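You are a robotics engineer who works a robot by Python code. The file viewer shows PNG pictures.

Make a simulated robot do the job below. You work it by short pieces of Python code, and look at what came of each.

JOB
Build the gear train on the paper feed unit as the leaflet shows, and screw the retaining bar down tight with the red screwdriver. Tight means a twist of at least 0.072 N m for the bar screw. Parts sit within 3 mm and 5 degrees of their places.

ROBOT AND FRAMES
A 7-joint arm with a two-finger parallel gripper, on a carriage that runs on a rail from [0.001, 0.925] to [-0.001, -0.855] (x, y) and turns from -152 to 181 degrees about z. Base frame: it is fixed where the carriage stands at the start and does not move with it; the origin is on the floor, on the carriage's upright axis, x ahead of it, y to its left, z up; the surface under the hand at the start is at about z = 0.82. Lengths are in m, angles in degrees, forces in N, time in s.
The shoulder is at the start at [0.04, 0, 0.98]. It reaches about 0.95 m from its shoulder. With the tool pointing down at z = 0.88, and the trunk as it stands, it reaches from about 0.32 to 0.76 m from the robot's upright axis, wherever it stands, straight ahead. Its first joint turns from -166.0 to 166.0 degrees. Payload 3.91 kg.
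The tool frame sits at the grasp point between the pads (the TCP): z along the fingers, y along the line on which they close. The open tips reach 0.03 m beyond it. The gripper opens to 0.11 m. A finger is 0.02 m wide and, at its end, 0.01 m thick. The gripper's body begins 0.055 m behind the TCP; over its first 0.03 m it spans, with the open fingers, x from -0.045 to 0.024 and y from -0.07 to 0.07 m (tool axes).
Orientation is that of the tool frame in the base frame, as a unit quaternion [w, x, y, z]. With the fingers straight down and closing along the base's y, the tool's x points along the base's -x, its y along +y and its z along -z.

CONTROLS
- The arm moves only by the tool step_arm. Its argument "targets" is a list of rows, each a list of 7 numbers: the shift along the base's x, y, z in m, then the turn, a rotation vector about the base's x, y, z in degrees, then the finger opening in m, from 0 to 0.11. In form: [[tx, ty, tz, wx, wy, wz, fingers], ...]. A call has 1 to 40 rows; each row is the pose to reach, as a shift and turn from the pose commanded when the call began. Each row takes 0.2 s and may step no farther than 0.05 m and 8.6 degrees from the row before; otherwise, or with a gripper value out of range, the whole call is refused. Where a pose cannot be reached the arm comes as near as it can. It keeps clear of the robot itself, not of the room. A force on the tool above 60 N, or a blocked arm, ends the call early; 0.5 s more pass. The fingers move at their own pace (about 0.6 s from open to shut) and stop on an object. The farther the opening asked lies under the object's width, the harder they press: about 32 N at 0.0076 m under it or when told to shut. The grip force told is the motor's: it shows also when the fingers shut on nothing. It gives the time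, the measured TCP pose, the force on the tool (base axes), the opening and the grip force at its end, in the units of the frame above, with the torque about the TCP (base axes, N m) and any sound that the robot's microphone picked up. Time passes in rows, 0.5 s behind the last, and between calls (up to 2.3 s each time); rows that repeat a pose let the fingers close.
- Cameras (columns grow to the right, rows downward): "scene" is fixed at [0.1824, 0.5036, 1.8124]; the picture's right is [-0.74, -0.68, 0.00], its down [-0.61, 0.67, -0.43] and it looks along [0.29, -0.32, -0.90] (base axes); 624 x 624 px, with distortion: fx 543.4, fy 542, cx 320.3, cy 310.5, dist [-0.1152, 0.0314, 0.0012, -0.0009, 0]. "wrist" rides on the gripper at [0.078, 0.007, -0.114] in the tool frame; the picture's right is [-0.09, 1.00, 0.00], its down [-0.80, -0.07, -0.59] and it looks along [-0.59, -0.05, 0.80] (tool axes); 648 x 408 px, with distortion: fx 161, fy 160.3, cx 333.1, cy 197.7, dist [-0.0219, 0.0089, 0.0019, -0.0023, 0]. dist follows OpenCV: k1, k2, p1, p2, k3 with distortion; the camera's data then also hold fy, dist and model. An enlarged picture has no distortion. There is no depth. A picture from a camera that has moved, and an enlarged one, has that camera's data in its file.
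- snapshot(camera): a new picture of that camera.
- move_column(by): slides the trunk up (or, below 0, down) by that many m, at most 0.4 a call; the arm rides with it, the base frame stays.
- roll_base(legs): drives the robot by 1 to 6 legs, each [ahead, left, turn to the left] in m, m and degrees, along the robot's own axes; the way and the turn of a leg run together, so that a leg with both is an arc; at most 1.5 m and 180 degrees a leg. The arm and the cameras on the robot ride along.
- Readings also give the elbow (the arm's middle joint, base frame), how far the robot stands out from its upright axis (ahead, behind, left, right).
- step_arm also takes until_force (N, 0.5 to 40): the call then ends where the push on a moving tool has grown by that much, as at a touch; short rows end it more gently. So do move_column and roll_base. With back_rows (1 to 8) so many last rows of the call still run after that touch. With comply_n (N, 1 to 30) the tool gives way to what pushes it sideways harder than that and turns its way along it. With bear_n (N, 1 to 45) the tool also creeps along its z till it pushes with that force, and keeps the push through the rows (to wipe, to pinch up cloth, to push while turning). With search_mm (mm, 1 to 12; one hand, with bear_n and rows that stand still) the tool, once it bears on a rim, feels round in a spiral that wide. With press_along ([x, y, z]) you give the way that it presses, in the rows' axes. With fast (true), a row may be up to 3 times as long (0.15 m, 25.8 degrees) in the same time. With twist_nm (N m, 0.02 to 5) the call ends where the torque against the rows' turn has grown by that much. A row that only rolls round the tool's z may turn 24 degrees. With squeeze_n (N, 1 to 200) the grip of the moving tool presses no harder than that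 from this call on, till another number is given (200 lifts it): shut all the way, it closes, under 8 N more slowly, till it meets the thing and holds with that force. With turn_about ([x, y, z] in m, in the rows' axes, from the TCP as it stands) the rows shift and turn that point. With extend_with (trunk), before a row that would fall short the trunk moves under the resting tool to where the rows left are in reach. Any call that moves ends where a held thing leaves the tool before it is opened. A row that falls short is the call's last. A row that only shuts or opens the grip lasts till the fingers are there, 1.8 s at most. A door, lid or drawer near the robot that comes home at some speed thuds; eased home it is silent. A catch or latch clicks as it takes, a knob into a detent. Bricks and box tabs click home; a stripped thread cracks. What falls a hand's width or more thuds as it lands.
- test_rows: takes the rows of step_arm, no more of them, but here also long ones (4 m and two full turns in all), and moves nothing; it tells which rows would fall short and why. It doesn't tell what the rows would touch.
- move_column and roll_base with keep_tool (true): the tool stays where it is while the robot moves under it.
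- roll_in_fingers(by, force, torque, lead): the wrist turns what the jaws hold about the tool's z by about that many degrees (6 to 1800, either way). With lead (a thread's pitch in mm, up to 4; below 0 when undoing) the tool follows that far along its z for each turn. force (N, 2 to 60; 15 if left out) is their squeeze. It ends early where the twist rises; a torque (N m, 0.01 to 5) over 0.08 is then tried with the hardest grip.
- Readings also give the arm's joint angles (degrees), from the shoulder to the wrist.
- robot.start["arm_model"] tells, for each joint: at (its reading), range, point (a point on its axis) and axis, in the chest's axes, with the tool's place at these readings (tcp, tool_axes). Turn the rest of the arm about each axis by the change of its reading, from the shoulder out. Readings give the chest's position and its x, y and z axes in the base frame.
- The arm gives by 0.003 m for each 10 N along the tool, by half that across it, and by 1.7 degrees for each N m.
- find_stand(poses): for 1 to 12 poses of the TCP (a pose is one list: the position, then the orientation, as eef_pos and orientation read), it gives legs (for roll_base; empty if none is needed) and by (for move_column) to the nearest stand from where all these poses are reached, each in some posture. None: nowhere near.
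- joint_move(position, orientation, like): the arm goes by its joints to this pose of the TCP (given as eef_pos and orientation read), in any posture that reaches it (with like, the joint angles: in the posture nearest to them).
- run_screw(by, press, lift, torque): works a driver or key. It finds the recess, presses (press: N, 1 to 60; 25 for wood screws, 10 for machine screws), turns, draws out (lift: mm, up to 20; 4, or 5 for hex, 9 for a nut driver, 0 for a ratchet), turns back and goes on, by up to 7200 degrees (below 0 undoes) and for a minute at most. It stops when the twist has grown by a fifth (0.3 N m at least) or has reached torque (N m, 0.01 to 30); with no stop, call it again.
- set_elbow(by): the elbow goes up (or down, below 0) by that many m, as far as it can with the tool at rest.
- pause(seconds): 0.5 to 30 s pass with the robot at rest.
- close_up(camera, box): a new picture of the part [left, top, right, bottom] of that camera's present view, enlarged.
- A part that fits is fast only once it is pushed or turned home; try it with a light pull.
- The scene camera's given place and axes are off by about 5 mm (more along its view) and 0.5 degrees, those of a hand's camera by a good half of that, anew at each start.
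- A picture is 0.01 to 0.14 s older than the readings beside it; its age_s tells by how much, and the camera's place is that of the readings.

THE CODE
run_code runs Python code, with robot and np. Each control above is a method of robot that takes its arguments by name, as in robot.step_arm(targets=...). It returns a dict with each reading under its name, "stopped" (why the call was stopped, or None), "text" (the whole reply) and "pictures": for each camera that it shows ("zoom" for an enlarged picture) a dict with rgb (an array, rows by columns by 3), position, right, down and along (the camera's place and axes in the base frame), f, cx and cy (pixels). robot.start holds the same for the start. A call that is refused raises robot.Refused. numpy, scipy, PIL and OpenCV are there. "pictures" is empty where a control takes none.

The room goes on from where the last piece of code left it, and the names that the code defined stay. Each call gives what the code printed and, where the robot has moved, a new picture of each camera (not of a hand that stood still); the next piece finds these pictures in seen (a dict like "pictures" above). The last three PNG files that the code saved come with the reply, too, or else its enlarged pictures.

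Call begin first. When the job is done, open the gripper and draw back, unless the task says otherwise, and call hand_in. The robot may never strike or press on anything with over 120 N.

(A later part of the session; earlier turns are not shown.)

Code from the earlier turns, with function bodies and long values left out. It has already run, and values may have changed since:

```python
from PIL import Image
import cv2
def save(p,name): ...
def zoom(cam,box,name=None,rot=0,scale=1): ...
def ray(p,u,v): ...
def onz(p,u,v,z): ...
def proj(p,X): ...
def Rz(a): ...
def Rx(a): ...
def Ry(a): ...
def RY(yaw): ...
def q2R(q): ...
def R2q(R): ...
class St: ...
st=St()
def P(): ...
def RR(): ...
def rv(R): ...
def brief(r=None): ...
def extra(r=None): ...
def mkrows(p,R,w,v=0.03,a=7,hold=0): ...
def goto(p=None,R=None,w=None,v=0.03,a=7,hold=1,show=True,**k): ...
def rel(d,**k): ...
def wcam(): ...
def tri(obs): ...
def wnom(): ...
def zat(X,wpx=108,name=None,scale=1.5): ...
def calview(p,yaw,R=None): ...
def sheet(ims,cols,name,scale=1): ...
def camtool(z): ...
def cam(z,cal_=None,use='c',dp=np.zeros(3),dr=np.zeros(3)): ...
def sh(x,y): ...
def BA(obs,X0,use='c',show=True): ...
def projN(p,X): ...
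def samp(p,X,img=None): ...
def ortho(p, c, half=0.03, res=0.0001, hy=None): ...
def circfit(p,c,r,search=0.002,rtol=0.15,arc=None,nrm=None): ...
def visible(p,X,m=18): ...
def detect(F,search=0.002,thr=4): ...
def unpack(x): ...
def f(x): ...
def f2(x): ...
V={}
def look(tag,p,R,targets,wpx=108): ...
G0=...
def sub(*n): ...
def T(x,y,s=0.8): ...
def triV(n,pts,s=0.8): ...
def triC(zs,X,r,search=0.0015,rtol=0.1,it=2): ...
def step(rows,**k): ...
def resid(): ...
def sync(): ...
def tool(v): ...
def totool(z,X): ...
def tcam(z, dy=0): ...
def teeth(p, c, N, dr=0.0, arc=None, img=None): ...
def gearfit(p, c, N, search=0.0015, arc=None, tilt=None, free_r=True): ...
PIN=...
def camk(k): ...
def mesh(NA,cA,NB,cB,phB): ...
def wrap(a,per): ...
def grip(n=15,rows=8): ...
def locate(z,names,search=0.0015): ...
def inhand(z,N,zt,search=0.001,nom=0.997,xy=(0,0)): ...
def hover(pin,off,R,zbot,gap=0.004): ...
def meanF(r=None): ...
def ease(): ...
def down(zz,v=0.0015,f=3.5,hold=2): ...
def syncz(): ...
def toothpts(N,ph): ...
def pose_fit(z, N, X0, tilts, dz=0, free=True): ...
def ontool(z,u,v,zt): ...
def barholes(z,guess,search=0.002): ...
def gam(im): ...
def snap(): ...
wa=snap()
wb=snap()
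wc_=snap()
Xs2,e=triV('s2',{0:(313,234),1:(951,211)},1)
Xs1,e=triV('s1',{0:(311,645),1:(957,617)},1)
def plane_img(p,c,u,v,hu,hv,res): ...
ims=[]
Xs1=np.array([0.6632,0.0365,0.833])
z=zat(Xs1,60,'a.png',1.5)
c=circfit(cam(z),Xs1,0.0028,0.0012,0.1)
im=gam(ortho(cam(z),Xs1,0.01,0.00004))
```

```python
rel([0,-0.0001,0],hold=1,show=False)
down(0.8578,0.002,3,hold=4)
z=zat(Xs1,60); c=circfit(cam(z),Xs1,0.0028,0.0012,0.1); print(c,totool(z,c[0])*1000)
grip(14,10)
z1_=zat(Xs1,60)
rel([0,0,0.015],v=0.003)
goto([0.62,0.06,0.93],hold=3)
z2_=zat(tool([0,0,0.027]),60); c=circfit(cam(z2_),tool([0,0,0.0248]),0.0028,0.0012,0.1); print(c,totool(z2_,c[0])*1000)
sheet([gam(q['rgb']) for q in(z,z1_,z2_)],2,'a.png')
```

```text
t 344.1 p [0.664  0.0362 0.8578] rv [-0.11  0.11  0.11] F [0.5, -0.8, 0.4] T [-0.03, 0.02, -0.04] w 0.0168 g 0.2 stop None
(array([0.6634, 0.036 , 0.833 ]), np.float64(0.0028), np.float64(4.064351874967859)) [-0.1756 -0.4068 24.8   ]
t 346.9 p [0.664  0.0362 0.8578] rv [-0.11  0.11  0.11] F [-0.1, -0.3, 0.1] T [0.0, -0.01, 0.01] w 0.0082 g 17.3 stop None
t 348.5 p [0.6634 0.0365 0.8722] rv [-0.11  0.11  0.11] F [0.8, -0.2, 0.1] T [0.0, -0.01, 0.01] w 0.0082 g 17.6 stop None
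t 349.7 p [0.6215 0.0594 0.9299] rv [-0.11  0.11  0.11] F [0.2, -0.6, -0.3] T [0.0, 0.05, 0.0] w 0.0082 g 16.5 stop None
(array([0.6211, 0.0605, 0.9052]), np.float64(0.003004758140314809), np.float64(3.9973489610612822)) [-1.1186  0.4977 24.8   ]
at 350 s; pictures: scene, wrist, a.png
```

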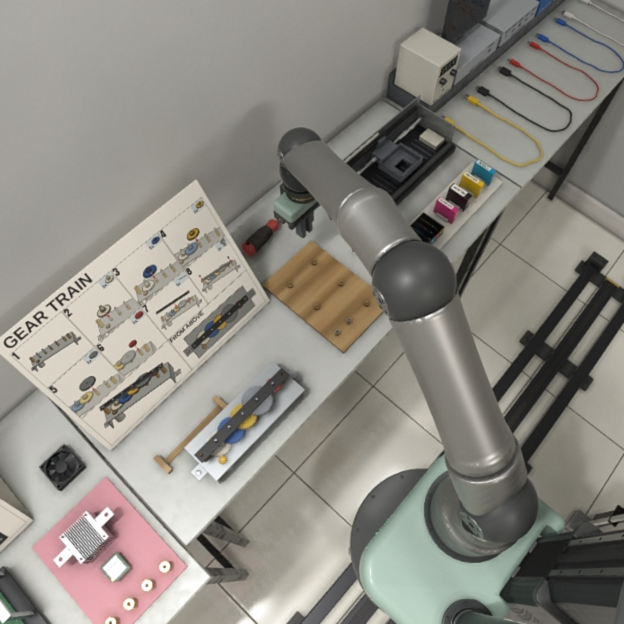

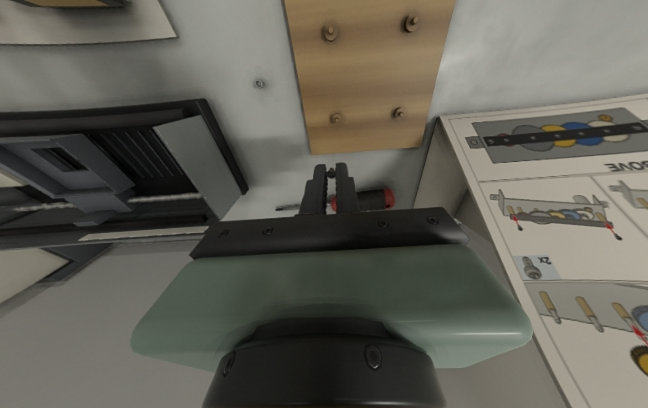

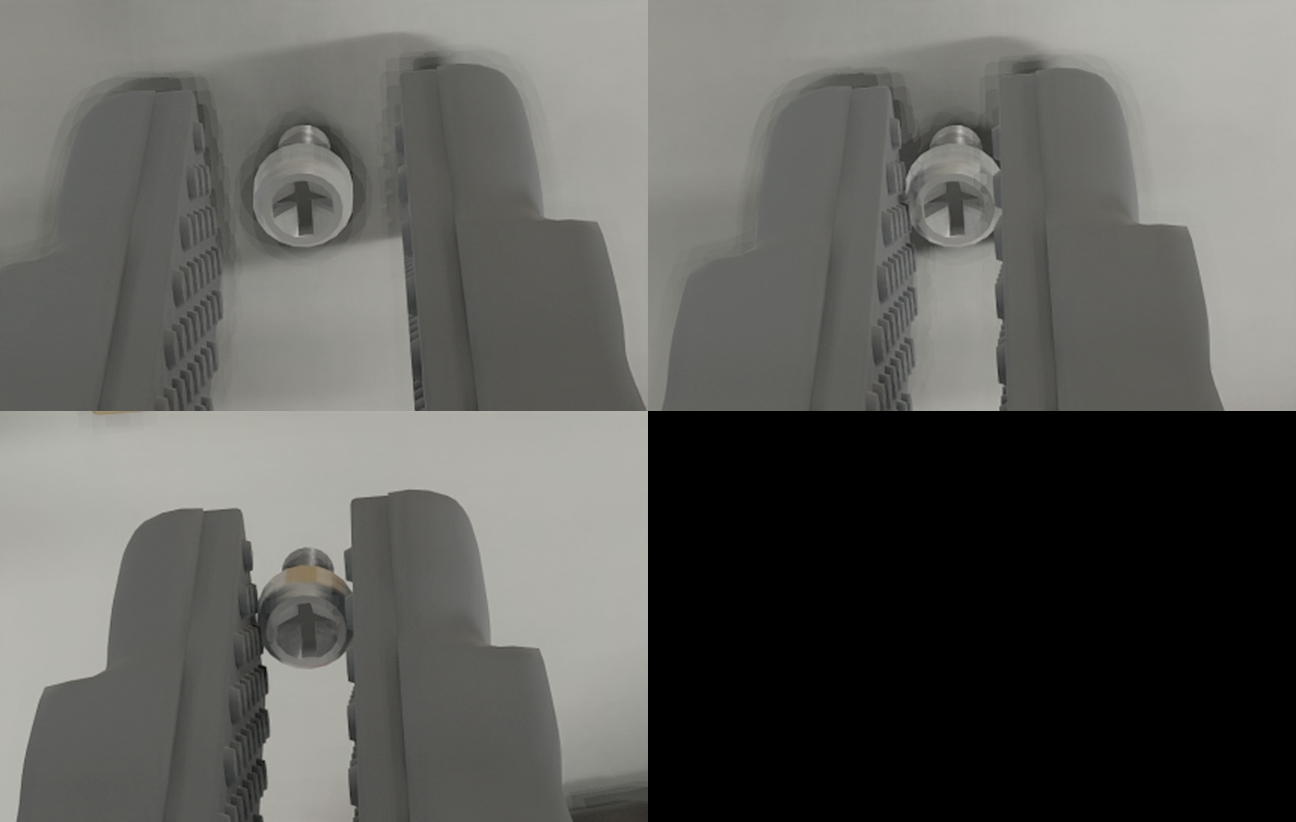

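```python
goto([0.52,0.20,0.96],show=False); goto([0.46,0.45,0.96],show=False)
ps=np.array([PIN['L'][0]-0.0002,PIN['L'][1]+0.00015,0.0])
goto(ps+[0,0,0.955],hold=1,show=False)
goto(ps+[0,0,0.940],v=0.004,hold=5)
z=zat(PIN['L']+[0,-0.015,0.005],90,'a.png',2)
print(locate(z,['p1'],0.001))
c=circfit(cam(z),np.r_[PIN['L'][:2],0.8892],0.0031,0.0012,0.05); print((c[0]-PIN['L'])*1000,c[1:])
print('head',ontool(z2_,307,630-411,0.0248)*1000)
```

```text
t 356.3 p [0.4446 0.5044 0.9408] rv [-0.11  0.11  0.11] F [0.5, 0.0, -0.1] T [0.0, 0.0, -0.01] w 0.0082 g 17.7 stop None
   p1 [-0.36  0.53] 1.84 8.0
[-0.0004  0.0005  0.    ]
[-0.3026  0.7356  4.    ] (np.float64(0.0029966666666666666), np.float64(3.609959747083301))
head [-0.2091  0.0145 24.8   ]
at 356 s; pictures: scene, wrist, a.png
```

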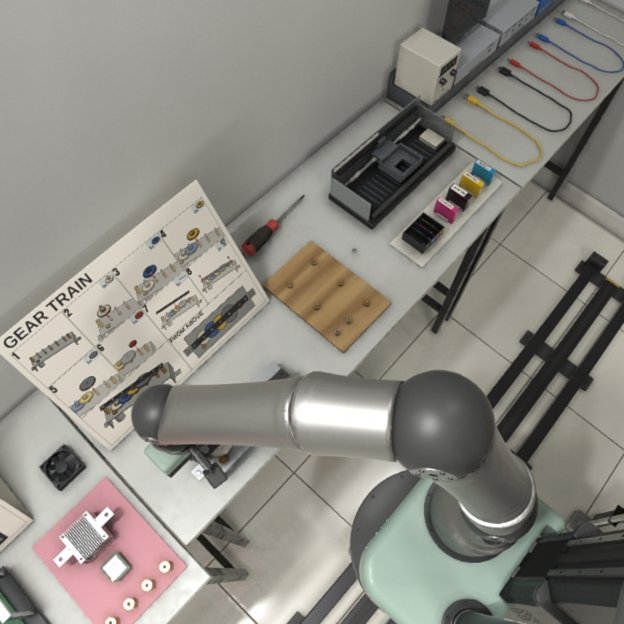

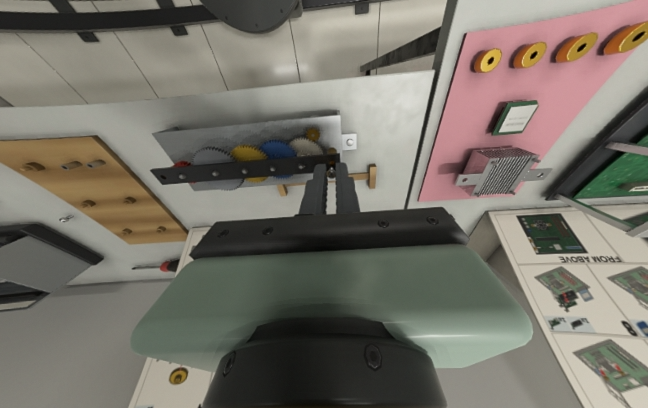

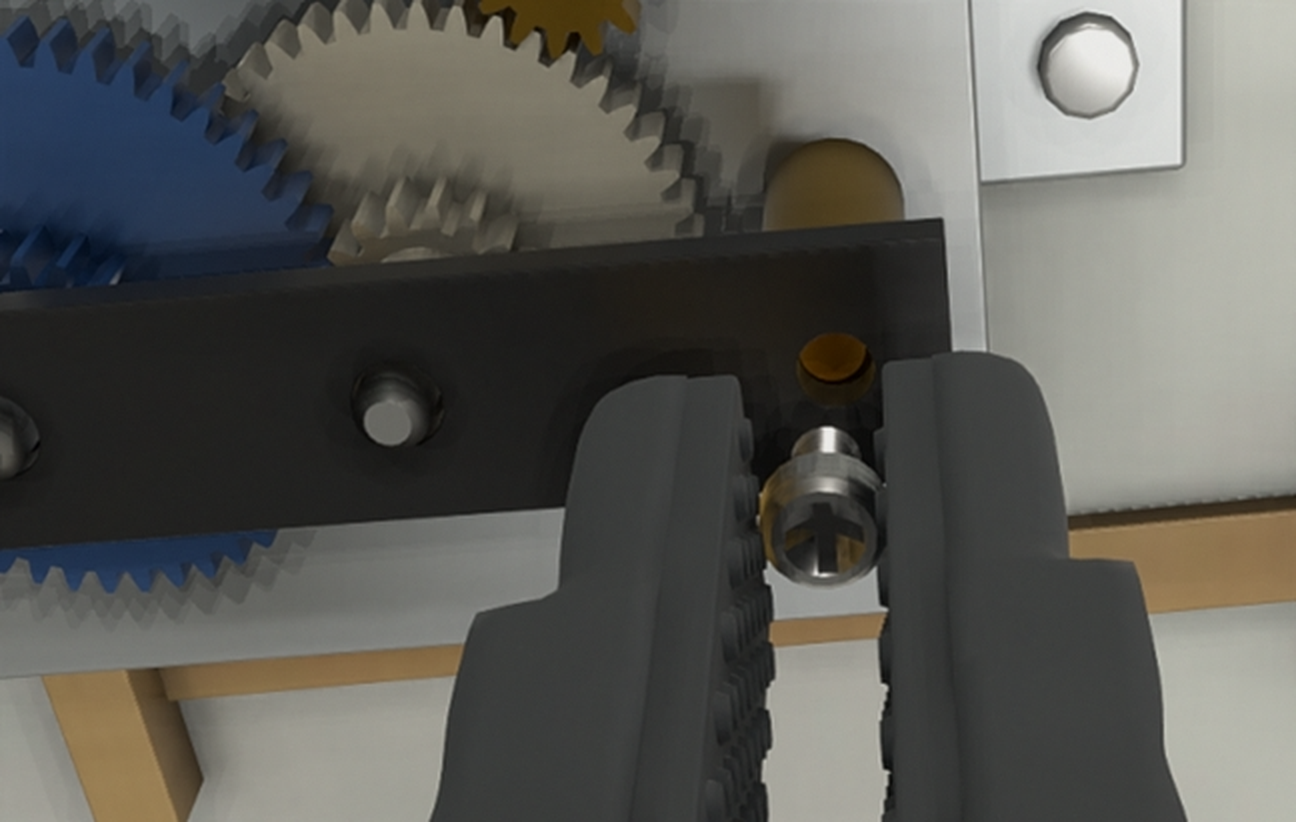

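```python
rel([-0.0003,0.0005,0],hold=2,show=False)
down(0.930,0.002,3,hold=1)
down(0.918,0.0006,2.5)
z=zat(PIN['L']+[0,-0.005,0.005],60,'a.png',1.5); print(st.cp)
```

```text
t 358.4 p [0.4442 0.5044 0.9286] rv [-0.11  0.11  0.11] F [0.0, 0.2, -0.6] T [-0.01, -0.02, 0.0] w 0.0082 g 17.2 stop None
t 361.9 p [0.4443 0.5047 0.9228] rv [-0.11  0.11  0.11] F [0.9, -0.5, -0.9] T [0.01, 0.01, -0.01] w 0.0082 g 17.2 stop stopped in row 15: the force on the tool changed by as much as was asked; the commanded pose now lies on the row's line, as far along as the tool got
[0.4446 0.5047 0.9228]
at 362 s; pictures: scene, wrist, a.png
```

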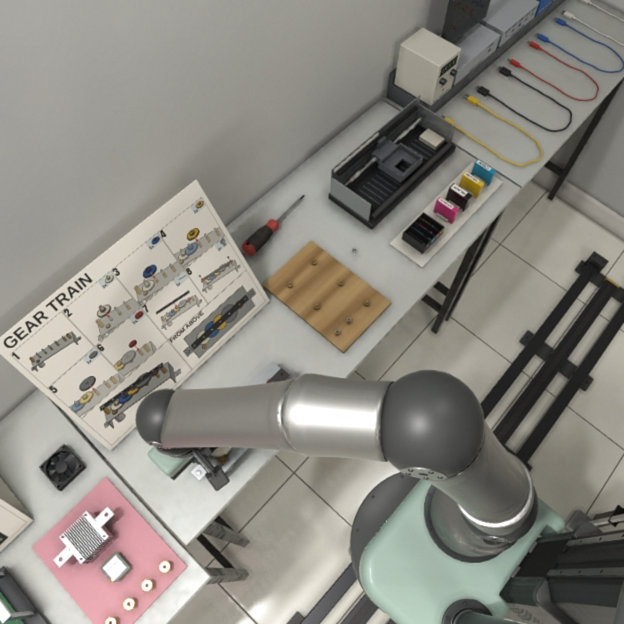

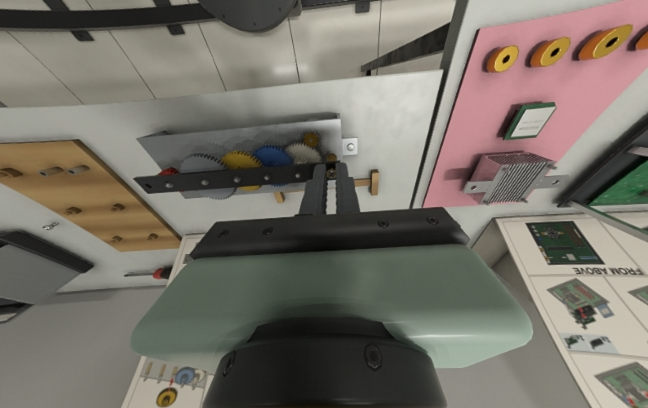

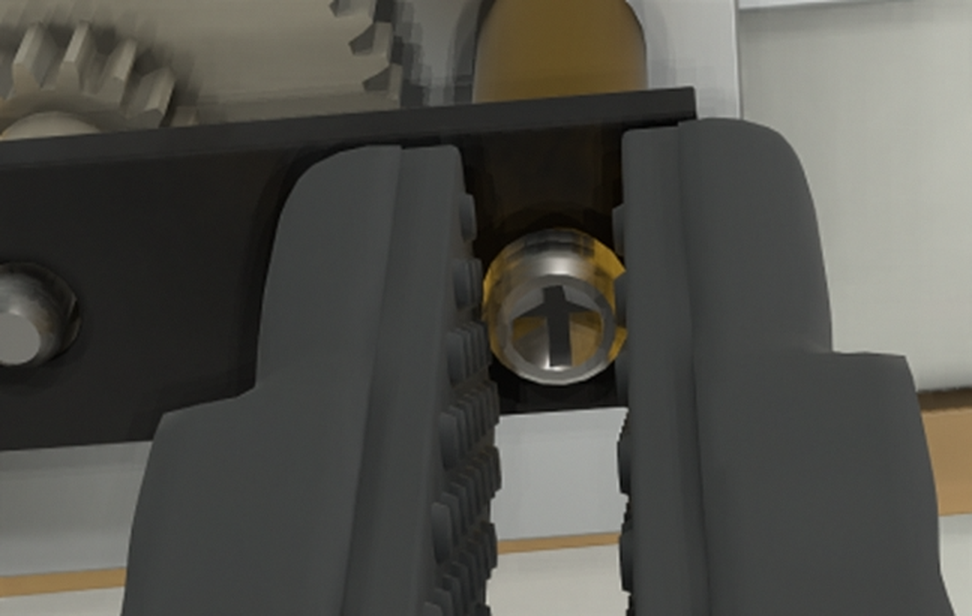

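```python
rel([0,0,-0.0005],hold=3); extra()
cp0=st.cp.copy(); cR0=st.cR.copy()
r=robot.roll_in_fingers(by=540,force=12,torque=0.04,lead=0.8); st.r=r; print(r['text'])
```

```text
t 362.7 p [0.4443 0.5047 0.9228] rv [-0.11  0.11  0.11] F [0.3, -0.9, 0.1] T [0.02, -0.03, 0.02] w 0.0082 g 16.6 stop None
  | mean force: [-0.46, -0.57, -0.17]
  | joint angles: [-30.7, 20.7, 0.6, 108.0, -0.3, 51.5, 31.4]
  | joints allow a turn about the tool's z of: [190.0, -260.0]
time: 396.1
eef_pos: [0.4447, 0.505, 0.9203]
orientation: [0.002, 0.005, 1.0, -0.006]
force: [-0.1, -0.5, 0.1]
mean force: [-0.17, 0.07, 0.0]
wrist_torque: [0.0, 0.0, 0.0]
width: 0.0159
grip_force: 0.0
joint angles: [-46.0, 21.7, -17.6, 107.8, 7.3, 51.8, 25.6]
elbow: [0.1699, 0.3743, 1.3191]
trunk travel left (down, up): [-0.425, 0.165]
robot x, y, heading: [0.001, 0.2568, 0.4]
stands out: [0.502, 0.209, 0.878, 1.323]
chest position: [-0.0005, 0.258, 0.9805]
chest axes: [[1.0, 0.0016, 0.0], [-0.0016, 1.0, 0.0], [0.0, 0.0, 1.0]]
fingers rolled: 540.0
strokes: 5
at 396 s; pictures: scene, wrist
```

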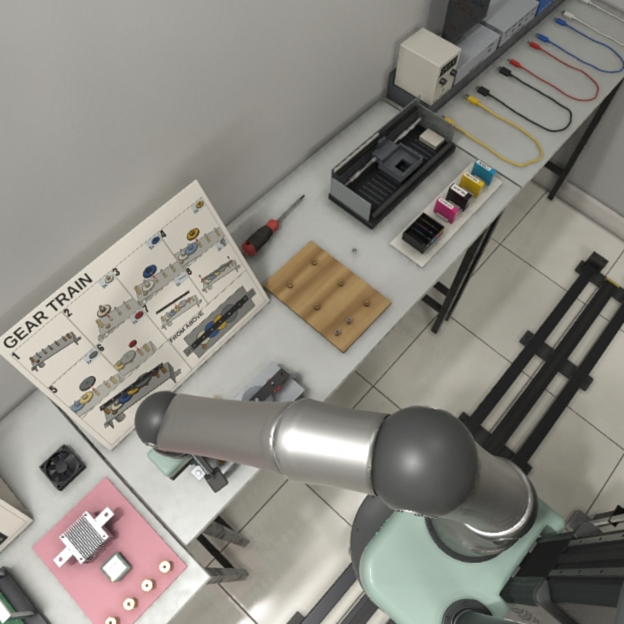

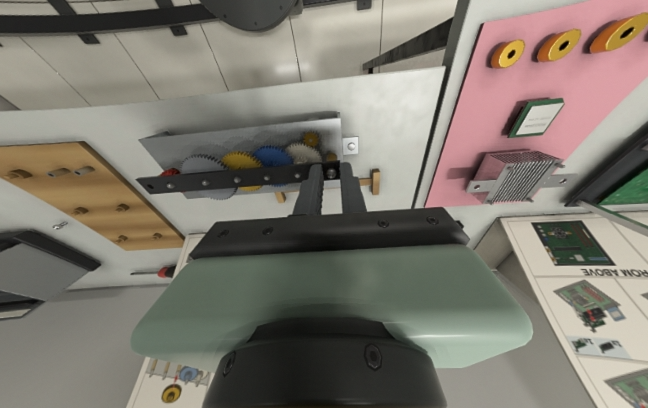

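```python
def adopt(r):
    st.r=r; st.cp=P(); st.cR=RR(); st.w=r['width']; st.res=[]
adopt(r); brief()
za=zat(PIN['L']+[0,-0.005,0.005],60)
grip(14,8)
rel([0,0,0.003],v=0.0005,until_force=3,hold=1); extra()
zb=zat(PIN['L']+[0,-0.005,0.005],60)
sheet([gam(za['rgb']),gam(zb['rgb'])],2,'a.png')
```

```text
t 396.1 p [0.4447 0.505  0.9203] rv [-0.69 -0.23 -0.57] F [-0.1, -0.5, 0.1] T [0.0, 0.0, 0.0] w 0.0159 g 0.0 stop None
t 398.4 p [0.4447 0.505  0.9203] rv [-0.69 -0.23 -0.57] F [0.4, -0.4, -0.2] T [0.02, 0.02, -0.03] w 0.0082 g 18.6 stop None
t 400.4 p [0.4447 0.505  0.9203] rv [-0.69 -0.23 -0.57] F [-0.2, -0.6, -0.3] T [-0.01, 0.02, 0.03] w 0.0081 g 18.8 stop stopped in row 8: the force on the tool changed by as much as was asked; the commanded pose now lies on the row's line, as far along as the tool got
  | joint angles: [-45.9, 21.7, -17.6, 107.9, 7.3, 51.7, 25.6]
  | joints allow a turn about the tool's z of: [190.0, -260.0]
  | stopped in row 8: the force on the tool changed by as much as was asked; the commanded pose now lies on the row's line, as far along as the tool got
at 400 s; pictures: scene, wrist, a.png
```

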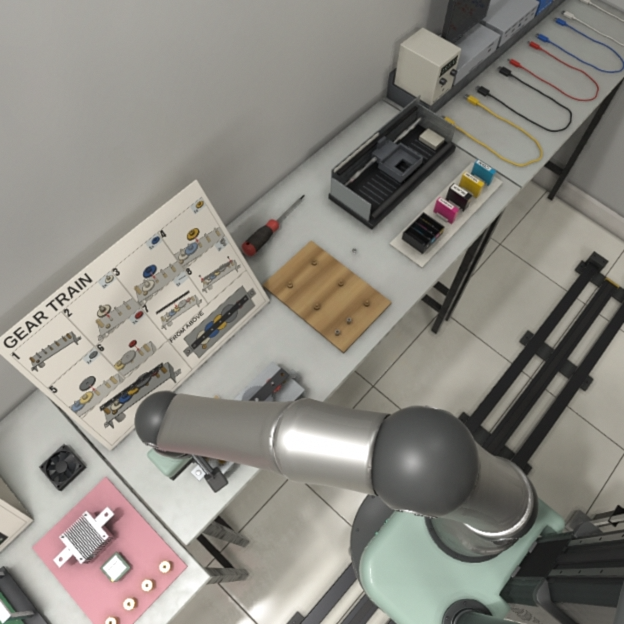

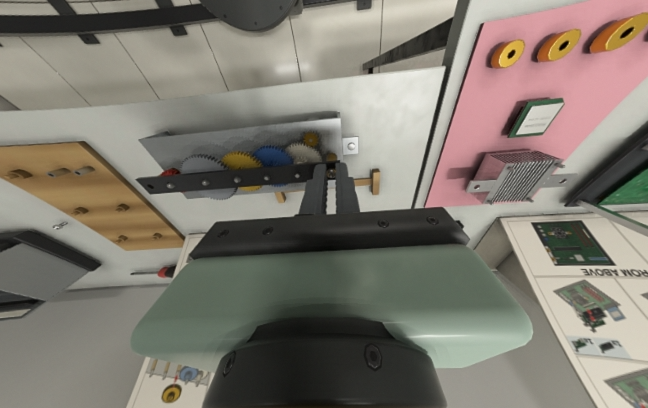

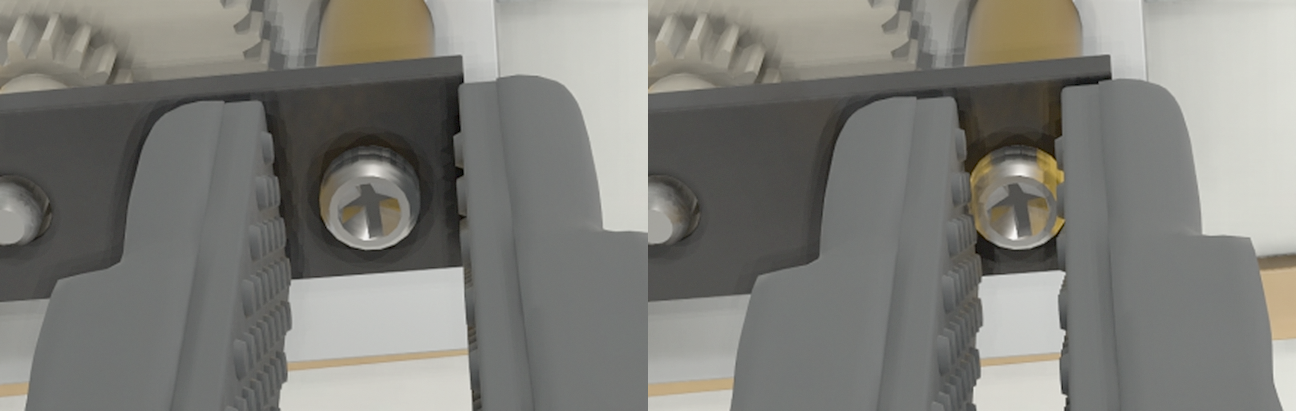

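```python
goto(w=0.017,hold=4)
rel([0,0,0.015],v=0.005,show=False); rel([0,0,0.025],v=0.01,show=False)
for p in ([0.46,0.42,0.965],[0.48,0.34,0.965],[0.50,0.25,0.965],[0.52,0.15,0.96],[0.535,0.06,0.95],[0.5426,0.0,0.93]): goto(p,RY(0),show=False)
sync()
Xs2=np.array([0.5426,-0.0117,0.833])
goto([Xs2[0],Xs2[1],0.89],RY(0),w=0.017,v=0.01,hold=1)
goto([Xs2[0],Xs2[1],0.869],RY(0),v=0.004,hold=5,until_force=3)
z=zat(Xs2,60,'a.png',1.2)
c=circfit(cam(z),Xs2,0.0028,0.0012,0.1); print(c,totool(z,c[0])*1000)
im=gam(ortho(cam(z),Xs2,0.01,0.00004)); cv2.circle(im,(250,250),70,(255,0,0),1); Image.fromarray(im).save('b.png'); resid()
```

```text
t 401.8 p [0.4447 0.505  0.9203] rv [-0.69 -0.23 -0.57] F [-0.5, 0.4, 0.1] T [0.0, 0.01, -0.01] w 0.0171 g 0.0 stop None
resid n 9 [ 0.41 -0.24  0.52 -0.08  0.08 -0.  ] sd [0.42 0.53 0.73 0.05 0.05 0.  ]
t 412.9 p [ 0.5434 -0.0128  0.8901] rv [-0.11  0.11  0.  ] F [-0.7, -0.3, -0.4] T [-0.02, -0.02, 0.0] w 0.0171 g 0.0 stop None
t 415.3 p [ 0.543  -0.0129  0.869 ] rv [-0.11  0.11  0.  ] F [-0.1, 0.7, 0.2] T [-0.01, 0.01, 0.0] w 0.0171 g 0.2 stop None
(array([ 0.5422, -0.0116,  0.833 ]), np.float64(0.0028451222375356425), np.float64(4.075131233314105)) [ 0.4482  0.1421 36.    ]
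resid n 11 [ 0.11 -0.21  0.01 -0.02  0.02  0.  ] sd [0.45 0.65 0.66 0.07 0.07 0.  ]
at 415 s; pictures: scene, wrist, a.png, b.png
```

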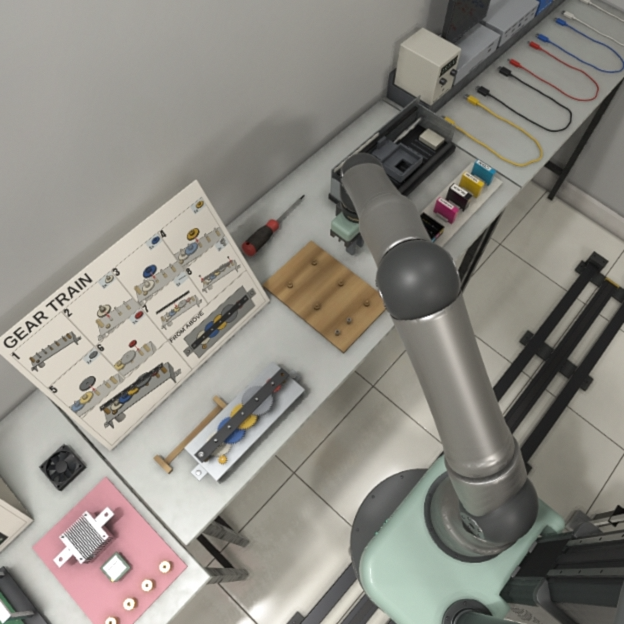

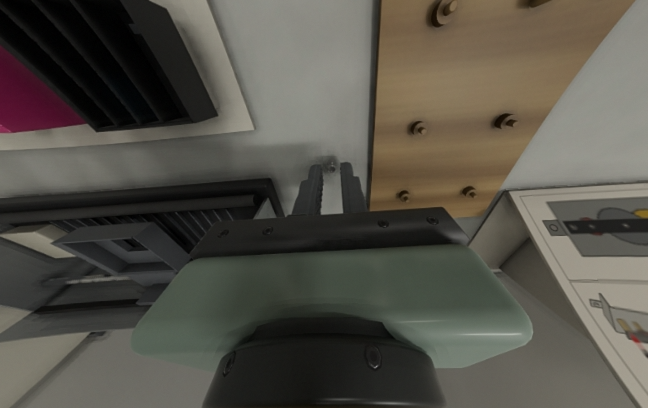

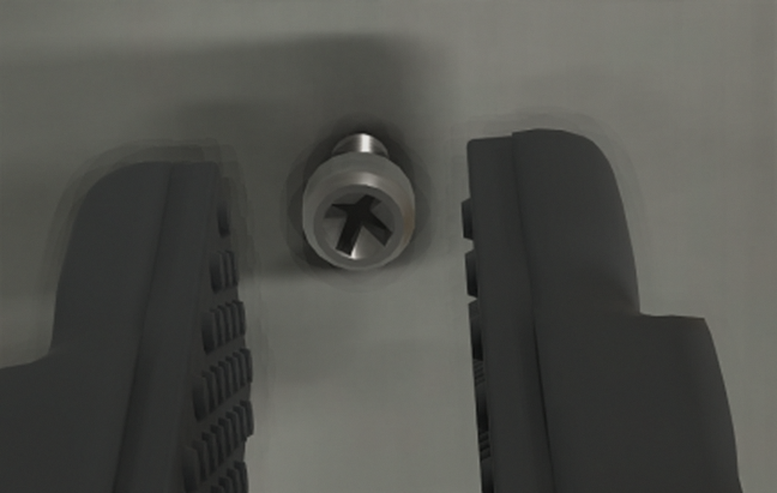

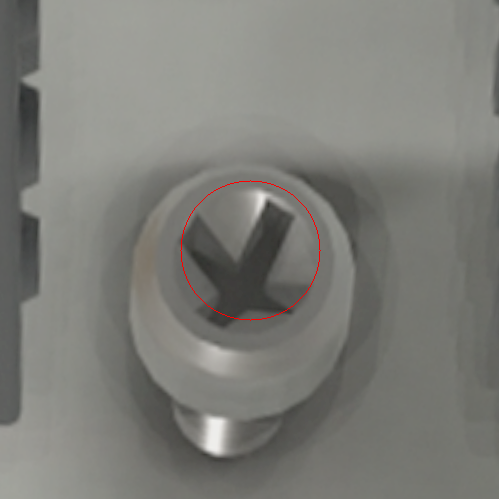

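```python
rel([-0.0004,0.0002,0],hold=1,show=False)
down(0.8580,0.002,3,hold=4)
z=zat(Xs2,60); c=circfit(cam(z),Xs2,0.0028,0.0012,0.1); print(c,totool(z,c[0])*1000)
grip(14,10)
rel([0,0,0.015],v=0.003)
goto([0.53,0.02,0.93],hold=1,show=False)
goto([0.47,0.25,0.955],show=False)
ps=np.array([PIN['R'][0],PIN['R'][1]+0.00015,0.0])
goto(ps+[0,0,0.955],hold=1,show=False)
goto(ps+[0,0,0.940],v=0.004,hold=5)
z2_=zat(PIN['R']+[0,0.015,0.005],90,'a.png',2)
print(locate(z2_,['p5','p4'],0.0012))
c=circfit(cam(z2_),np.r_[PIN['R'][:2],0.8892],0.0031,0.0012,0.05); print((c[0]-PIN['R'])*1000,c[1:])
c=circfit(cam(z2_),tool([0,0,0.025]),0.0028,0.0006,0.05); print(c,totool(z2_,c[0])*1000)
```

```text
t 418.1 p [ 0.5426 -0.0118  0.8581] rv [-0.11  0.11  0.  ] F [0.1, 0.5, 0.1] T [0.0, 0.0, 0.02] w 0.0171 g 0.0 stop None
(array([ 0.5429, -0.0113,  0.833 ]), np.float64(0.002861596768638399), np.float64(4.427611773345175)) [-0.7223  0.1964 25.    ]
t 420.9 p [ 0.5427 -0.0118  0.8581] rv [-0.11  0.11  0.  ] F [-0.5, 0.1, 0.0] T [0.0, 0.0, -0.04] w 0.0079 g 22.8 stop None
t 422.5 p [ 0.5423 -0.0126  0.8726] rv [-0.11  0.11  0.  ] F [-0.5, -0.8, 0.3] T [0.0, -0.02, 0.03] w 0.0079 g 22.7 stop None
t 428.8 p [0.4453 0.3067 0.9409] rv [-0.23  0.11 -0.11] F [-0.5, -0.2, -0.1] T [0.02, 0.02, 0.0] w 0.0079 g 22.8 stop None
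   p5 [-0.58  0.14] 1.8 11.0
[-0.0006  0.0001  0.    ]
[-1.2314  0.5757  4.    ] (np.float64(0.0029731059043257096), np.float64(3.7241575250973793))
(array([0.4452, 0.3076, 0.915 ]), np.float64(0.0031210516030543587), np.float64(4.206175565672904)) [-0.3142  0.3947 25.    ]
at 429 s; pictures: scene, wrist, a.png
```

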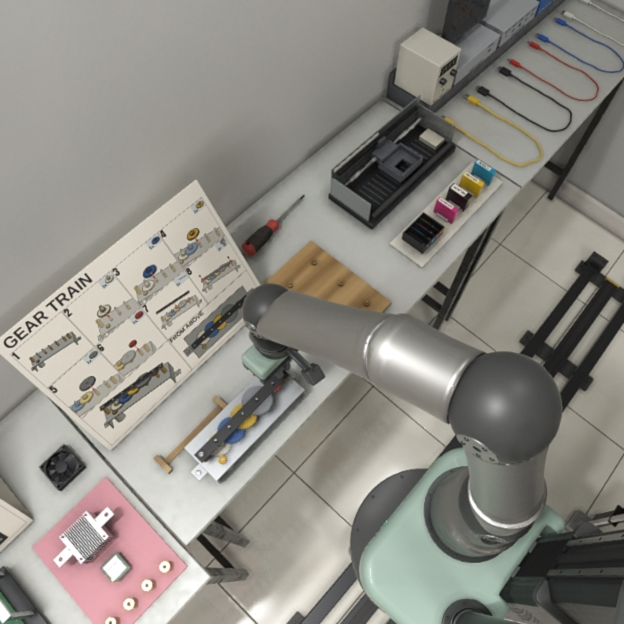

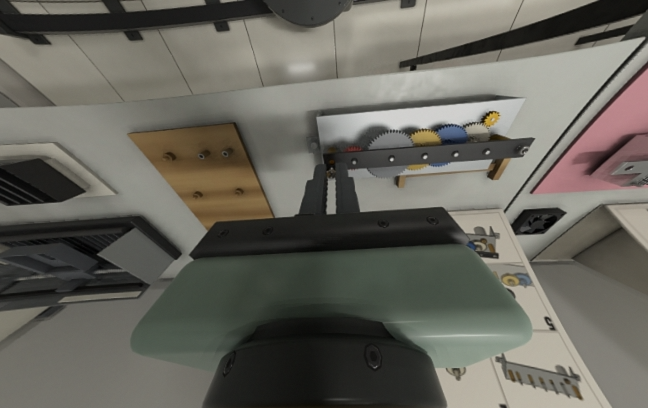

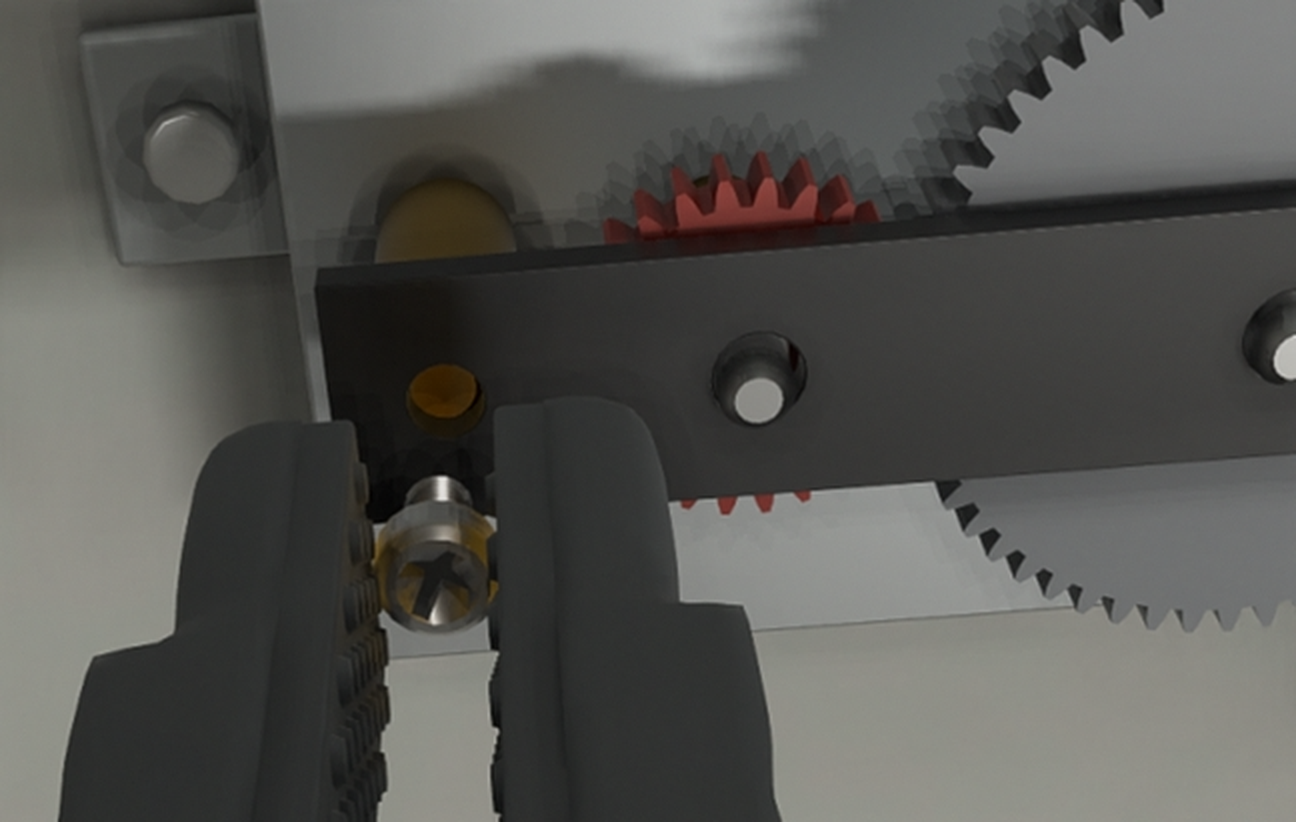

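```python
rel([-0.00115,0.0002,0],hold=2,show=False)
down(0.930,0.002,3,hold=3)
z=zat(PIN['R']+[0,0.015,0.005],90); print(locate(z,['p5'],0.0012))
down(0.918,0.0006,2.5)
z=zat(PIN['R']+[0,0.005,0.005],60,'a.png',1.5); print(st.cp)
```

```text
t 431.3 p [0.4438 0.3065 0.9305] rv [-0.23  0.11 -0.11] F [0.1, -0.5, 0.1] T [-0.04, -0.02, 0.03] w 0.0079 g 22.8 stop None
   p5 [0.45 0.71] 1.8 10.4
[0.0005 0.0007 0.    ]
t 434.9 p [0.4443 0.307  0.9226] rv [-0.23  0.11 -0.11] F [0.3, 0.3, 0.2] T [0.01, 0.0, -0.01] w 0.0079 g 22.7 stop stopped in row 16: the force on the tool changed by as much as was asked; the commanded pose now lies on the row's line, as far along as the tool got
[0.4437 0.3074 0.9226]
at 435 s; pictures: scene, wrist, a.png
```

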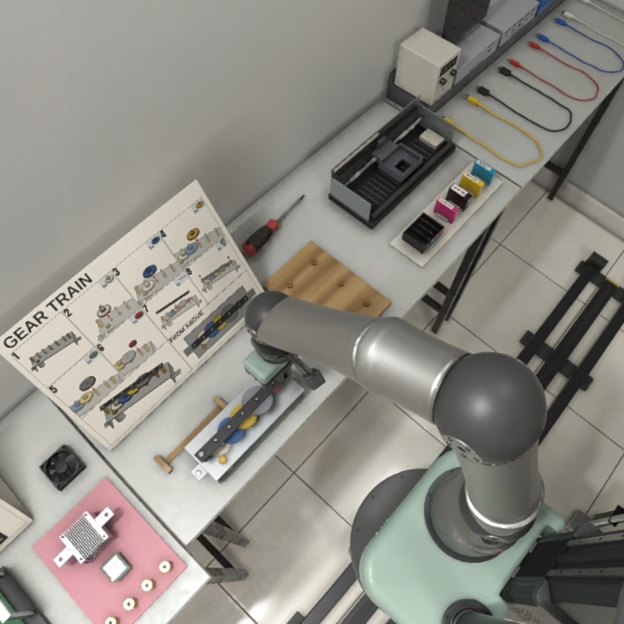

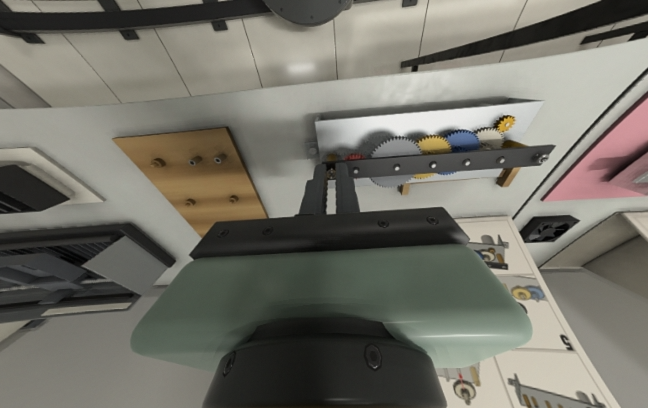

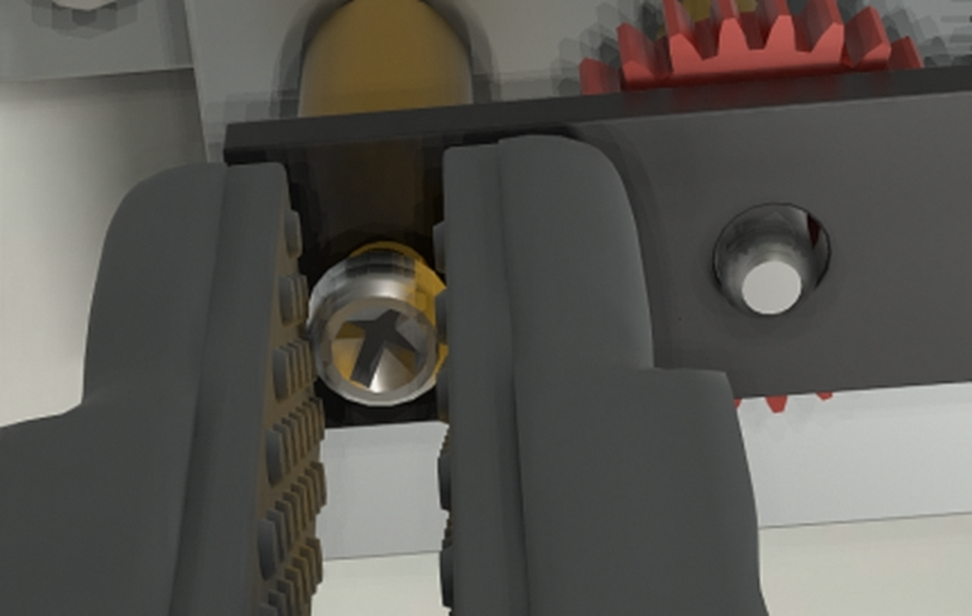

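```python
e=locate(z,['p5'],0.0012); print(e, 'post in tool', totool(z,PIN['R']+e)*1000)
step([[0,0,0,0,0,0,0]]*6); print(meanF())
```

```text
p5 [0.18 0.33] 1.8 10.2
[0.0002 0.0003 0.    ] post in tool [-1.3316 -0.0234 37.4   ]
[ 0.03  1.08 -0.41]
at 436 s; pictures: scene, wrist
```

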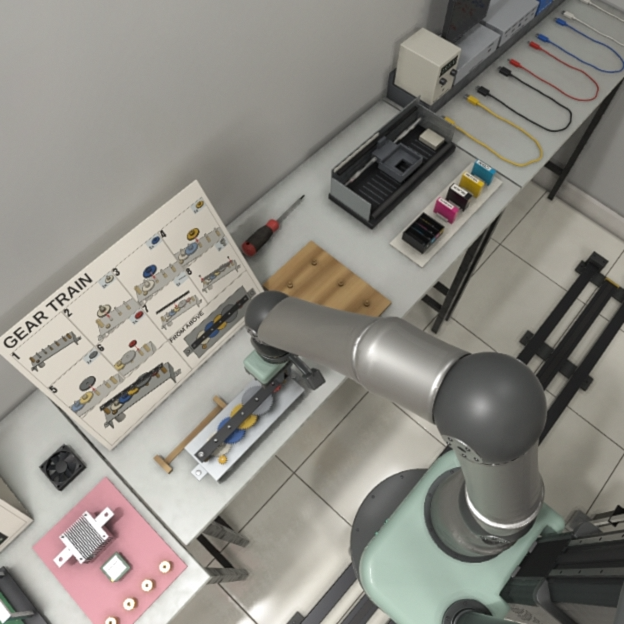

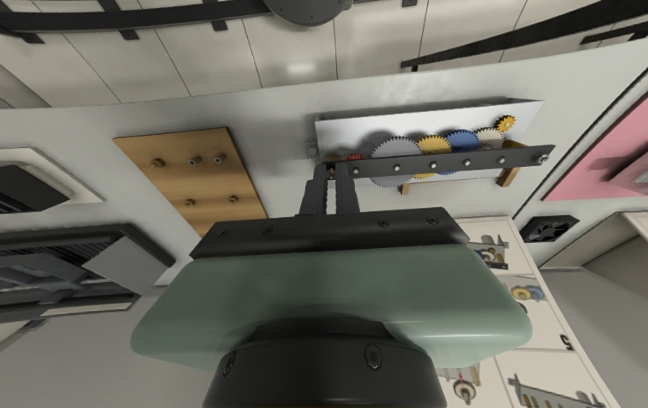

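```python
rel([0.0005,0.00015,-0.0009],hold=5); print(meanF())
axp=tool([-0.0006,-0.0001,0]); rows=[]
for i in range(1,17):
    a=-7.5*i; dp=Rz(a)@(st.cp-axp)-(st.cp-axp); rows.append([dp[0],dp[1],-0.0008*7.5*i/360,0,0,a,0])
step(rows+[rows[-1]]*4); brief(); print(meanF())
z=zat(PIN['R']+[0,0.0,0.005],60,'a.png',1.2)
```

```text
t 437.5 p [0.4443 0.307  0.9226] rv [-0.23  0.11 -0.11] F [-0.5, -0.4, 2.5] T [0.01, 0.01, 0.03] w 0.0079 g 22.7 stop None
[-0.62  0.55  2.48]
t 441.6 p [0.4445 0.3079 0.9212] rv [  -0.     -0.14 -119.9 ] F [0.8, -0.2, 3.5] T [0.03, 0.0, -0.02] w 0.0079 g 23.0 stop None
[-0.05 -0.28  3.01]
at 442 s; pictures: scene, wrist, a.png
```

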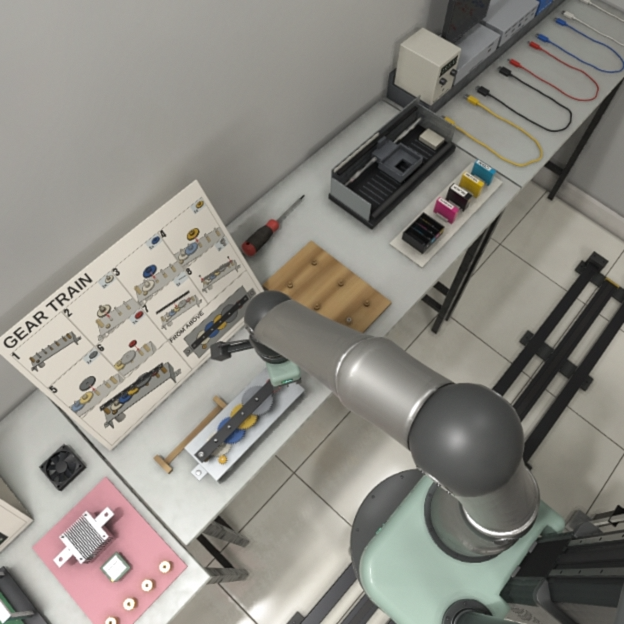

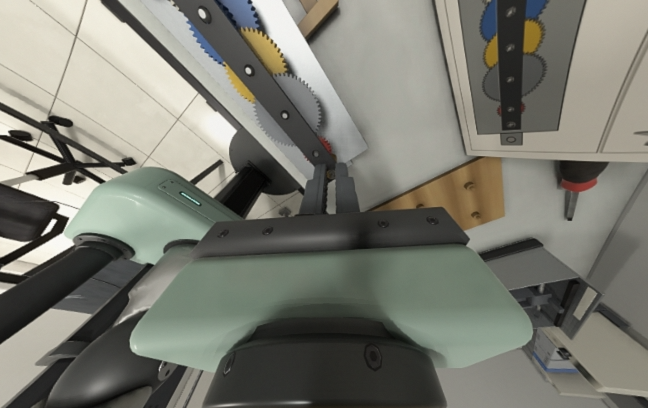

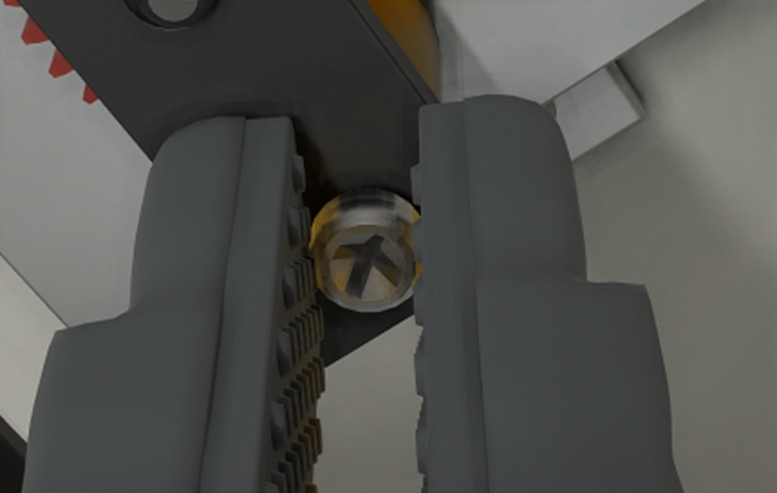

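```python
rel([0,0,0.0008],hold=2,show=False)
goto(w=0.016,hold=4,show=False)
rel([0,0,0.001],hold=1,show=False)
goto(np.r_[axp[:2],st.cp[2]],RY(0),hold=3)
rel([0,0,-0.001],hold=3,show=False)
za=zat(PIN['R']+[0,0.005,0.005],60)
r=robot.roll_in_fingers(by=450,force=12,torque=0.04,lead=0.8); adopt(r); brief(); extra()
grip(14,8)
rel([0,0,0.003],v=0.0005,until_force=3,hold=1)
zb=zat(PIN['R']+[0,0.005,0.005],60)
sheet([gam(za['rgb']),gam(zb['rgb'])],2,'a.png')
```

```text
t 448.5 p [0.445  0.3081 0.9232] rv [-0.23  0.    0.  ] F [-0.5, 0.3, 0.1] T [0.0, 0.0, 0.03] w 0.0158 g 0.0 stop None
t 475.1 p [0.4448 0.3074 0.9218] rv [ -0.25   0.13 -90.32] F [-0.1, 0.2, -0.6] T [0.02, 0.03, 0.0] w 0.0149 g 0.1 stop None
  | mean force: [0.13, 0.14, 0.02]
  | joint angles: [-41.6, 15.7, -39.5, 120.3, 13.3, 48.4, 84.6]
  | fingers rolled: 450.0
  | strokes: 4
t 477.2 p [0.4448 0.3074 0.9217] rv [ -0.25   0.13 -90.32] F [-0.2, -0.7, -0.3] T [-0.04, -0.01, -0.01] w 0.008 g 23.2 stop None
t 478.9 p [0.4448 0.3074 0.9217] rv [ -0.25   0.13 -90.32] F [0.1, 1.1, 0.7] T [0.03, 0.07, 0.04] w 0.008 g 23.1 stop stopped in row 6: the force on the tool changed by as much as was asked; the commanded pose now lies on the row's line, as far along as the tool got
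at 479 s; pictures: scene, wrist, a.png
```

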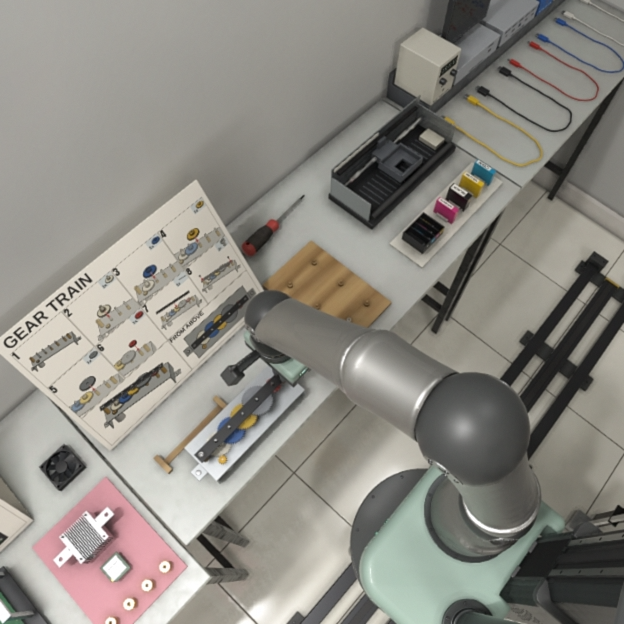

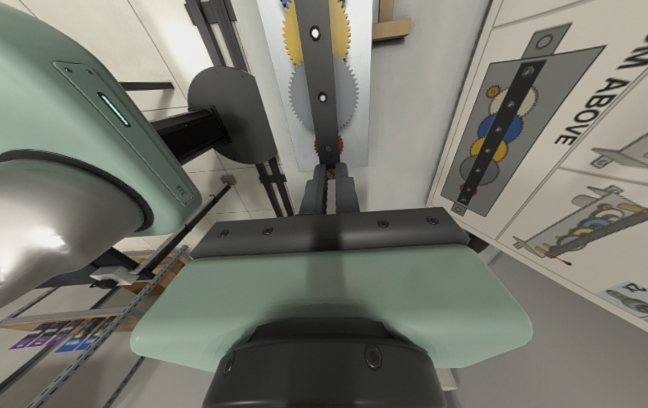

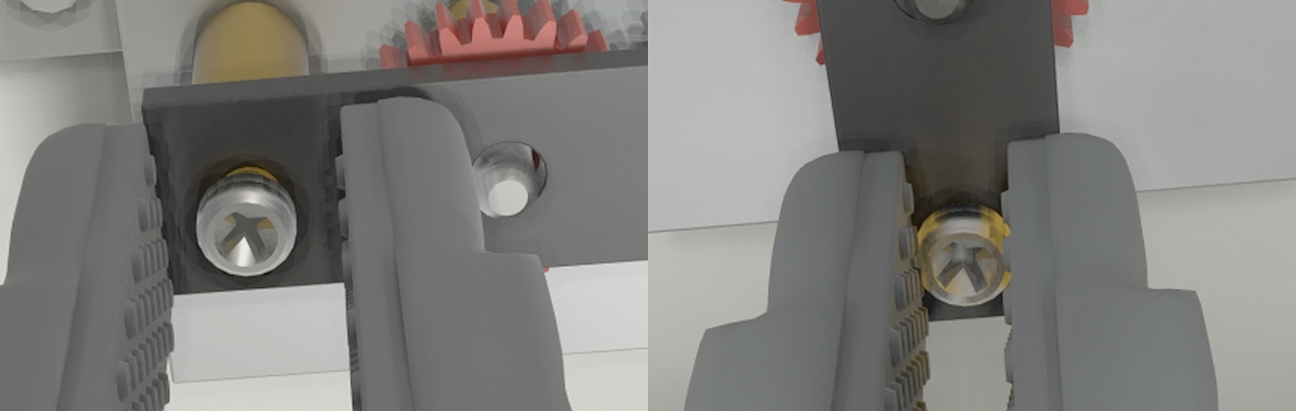

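```python
goto(w=0.017,hold=4,show=False)
rel([0,0,0.015],v=0.005,show=False); rel([0,0,0.02],v=0.01,show=False)
for p,yw in (([0.445,0.32,0.96],-75),([0.445,0.33,0.96],-60),([0.445,0.34,0.96],-45),([0.44,0.33,0.96],-30),([0.43,0.32,0.96],-15),([0.42,0.31,0.96],0)): goto(p,RY(yw),show=False)
sync()
def sideview(n):
    goto([0.405,PIN[n][1],0.925],Ry(-45)@RY(0),hold=4)
    z=zat(PIN[n]+[0,0,0.005],70)
    im=gam(plane_img(cam(z),np.r_[PIN[n][:2],0.89],[0,-1,0],[0,0,-1],0.015,0.0125,0.00005))
    return z,im
zsR,iR=sideview('R'); print(st.r['joint angles']); zsL,iL=sideview('L')
sheet([iL,iR],2,'a.png')
```

```text
resid n 9 [ 0.08 -0.33 -0.99 -0.06  0.04  0.03] sd [0.68 0.59 0.67 0.13 0.07 0.12]
t 489.6 p [0.408  0.3086 0.9329] rv [  0.23 -34.3    0.35] F [-0.1, -0.7, -0.7] T [-0.01, -0.02, 0.03] w 0.0171 g 0.0 stop None
[-21.1, -4.9, -9.8, 146.7, -58.7, 8.2, 67.3]
t 491.8 p [0.409  0.5038 0.9335] rv [  0.12 -34.3    0.35] F [0.1, -0.1, 0.6] T [-0.01, 0.01, 0.01] w 0.0171 g 0.0 stop None
at 492 s; pictures: scene, wrist, a.png
```

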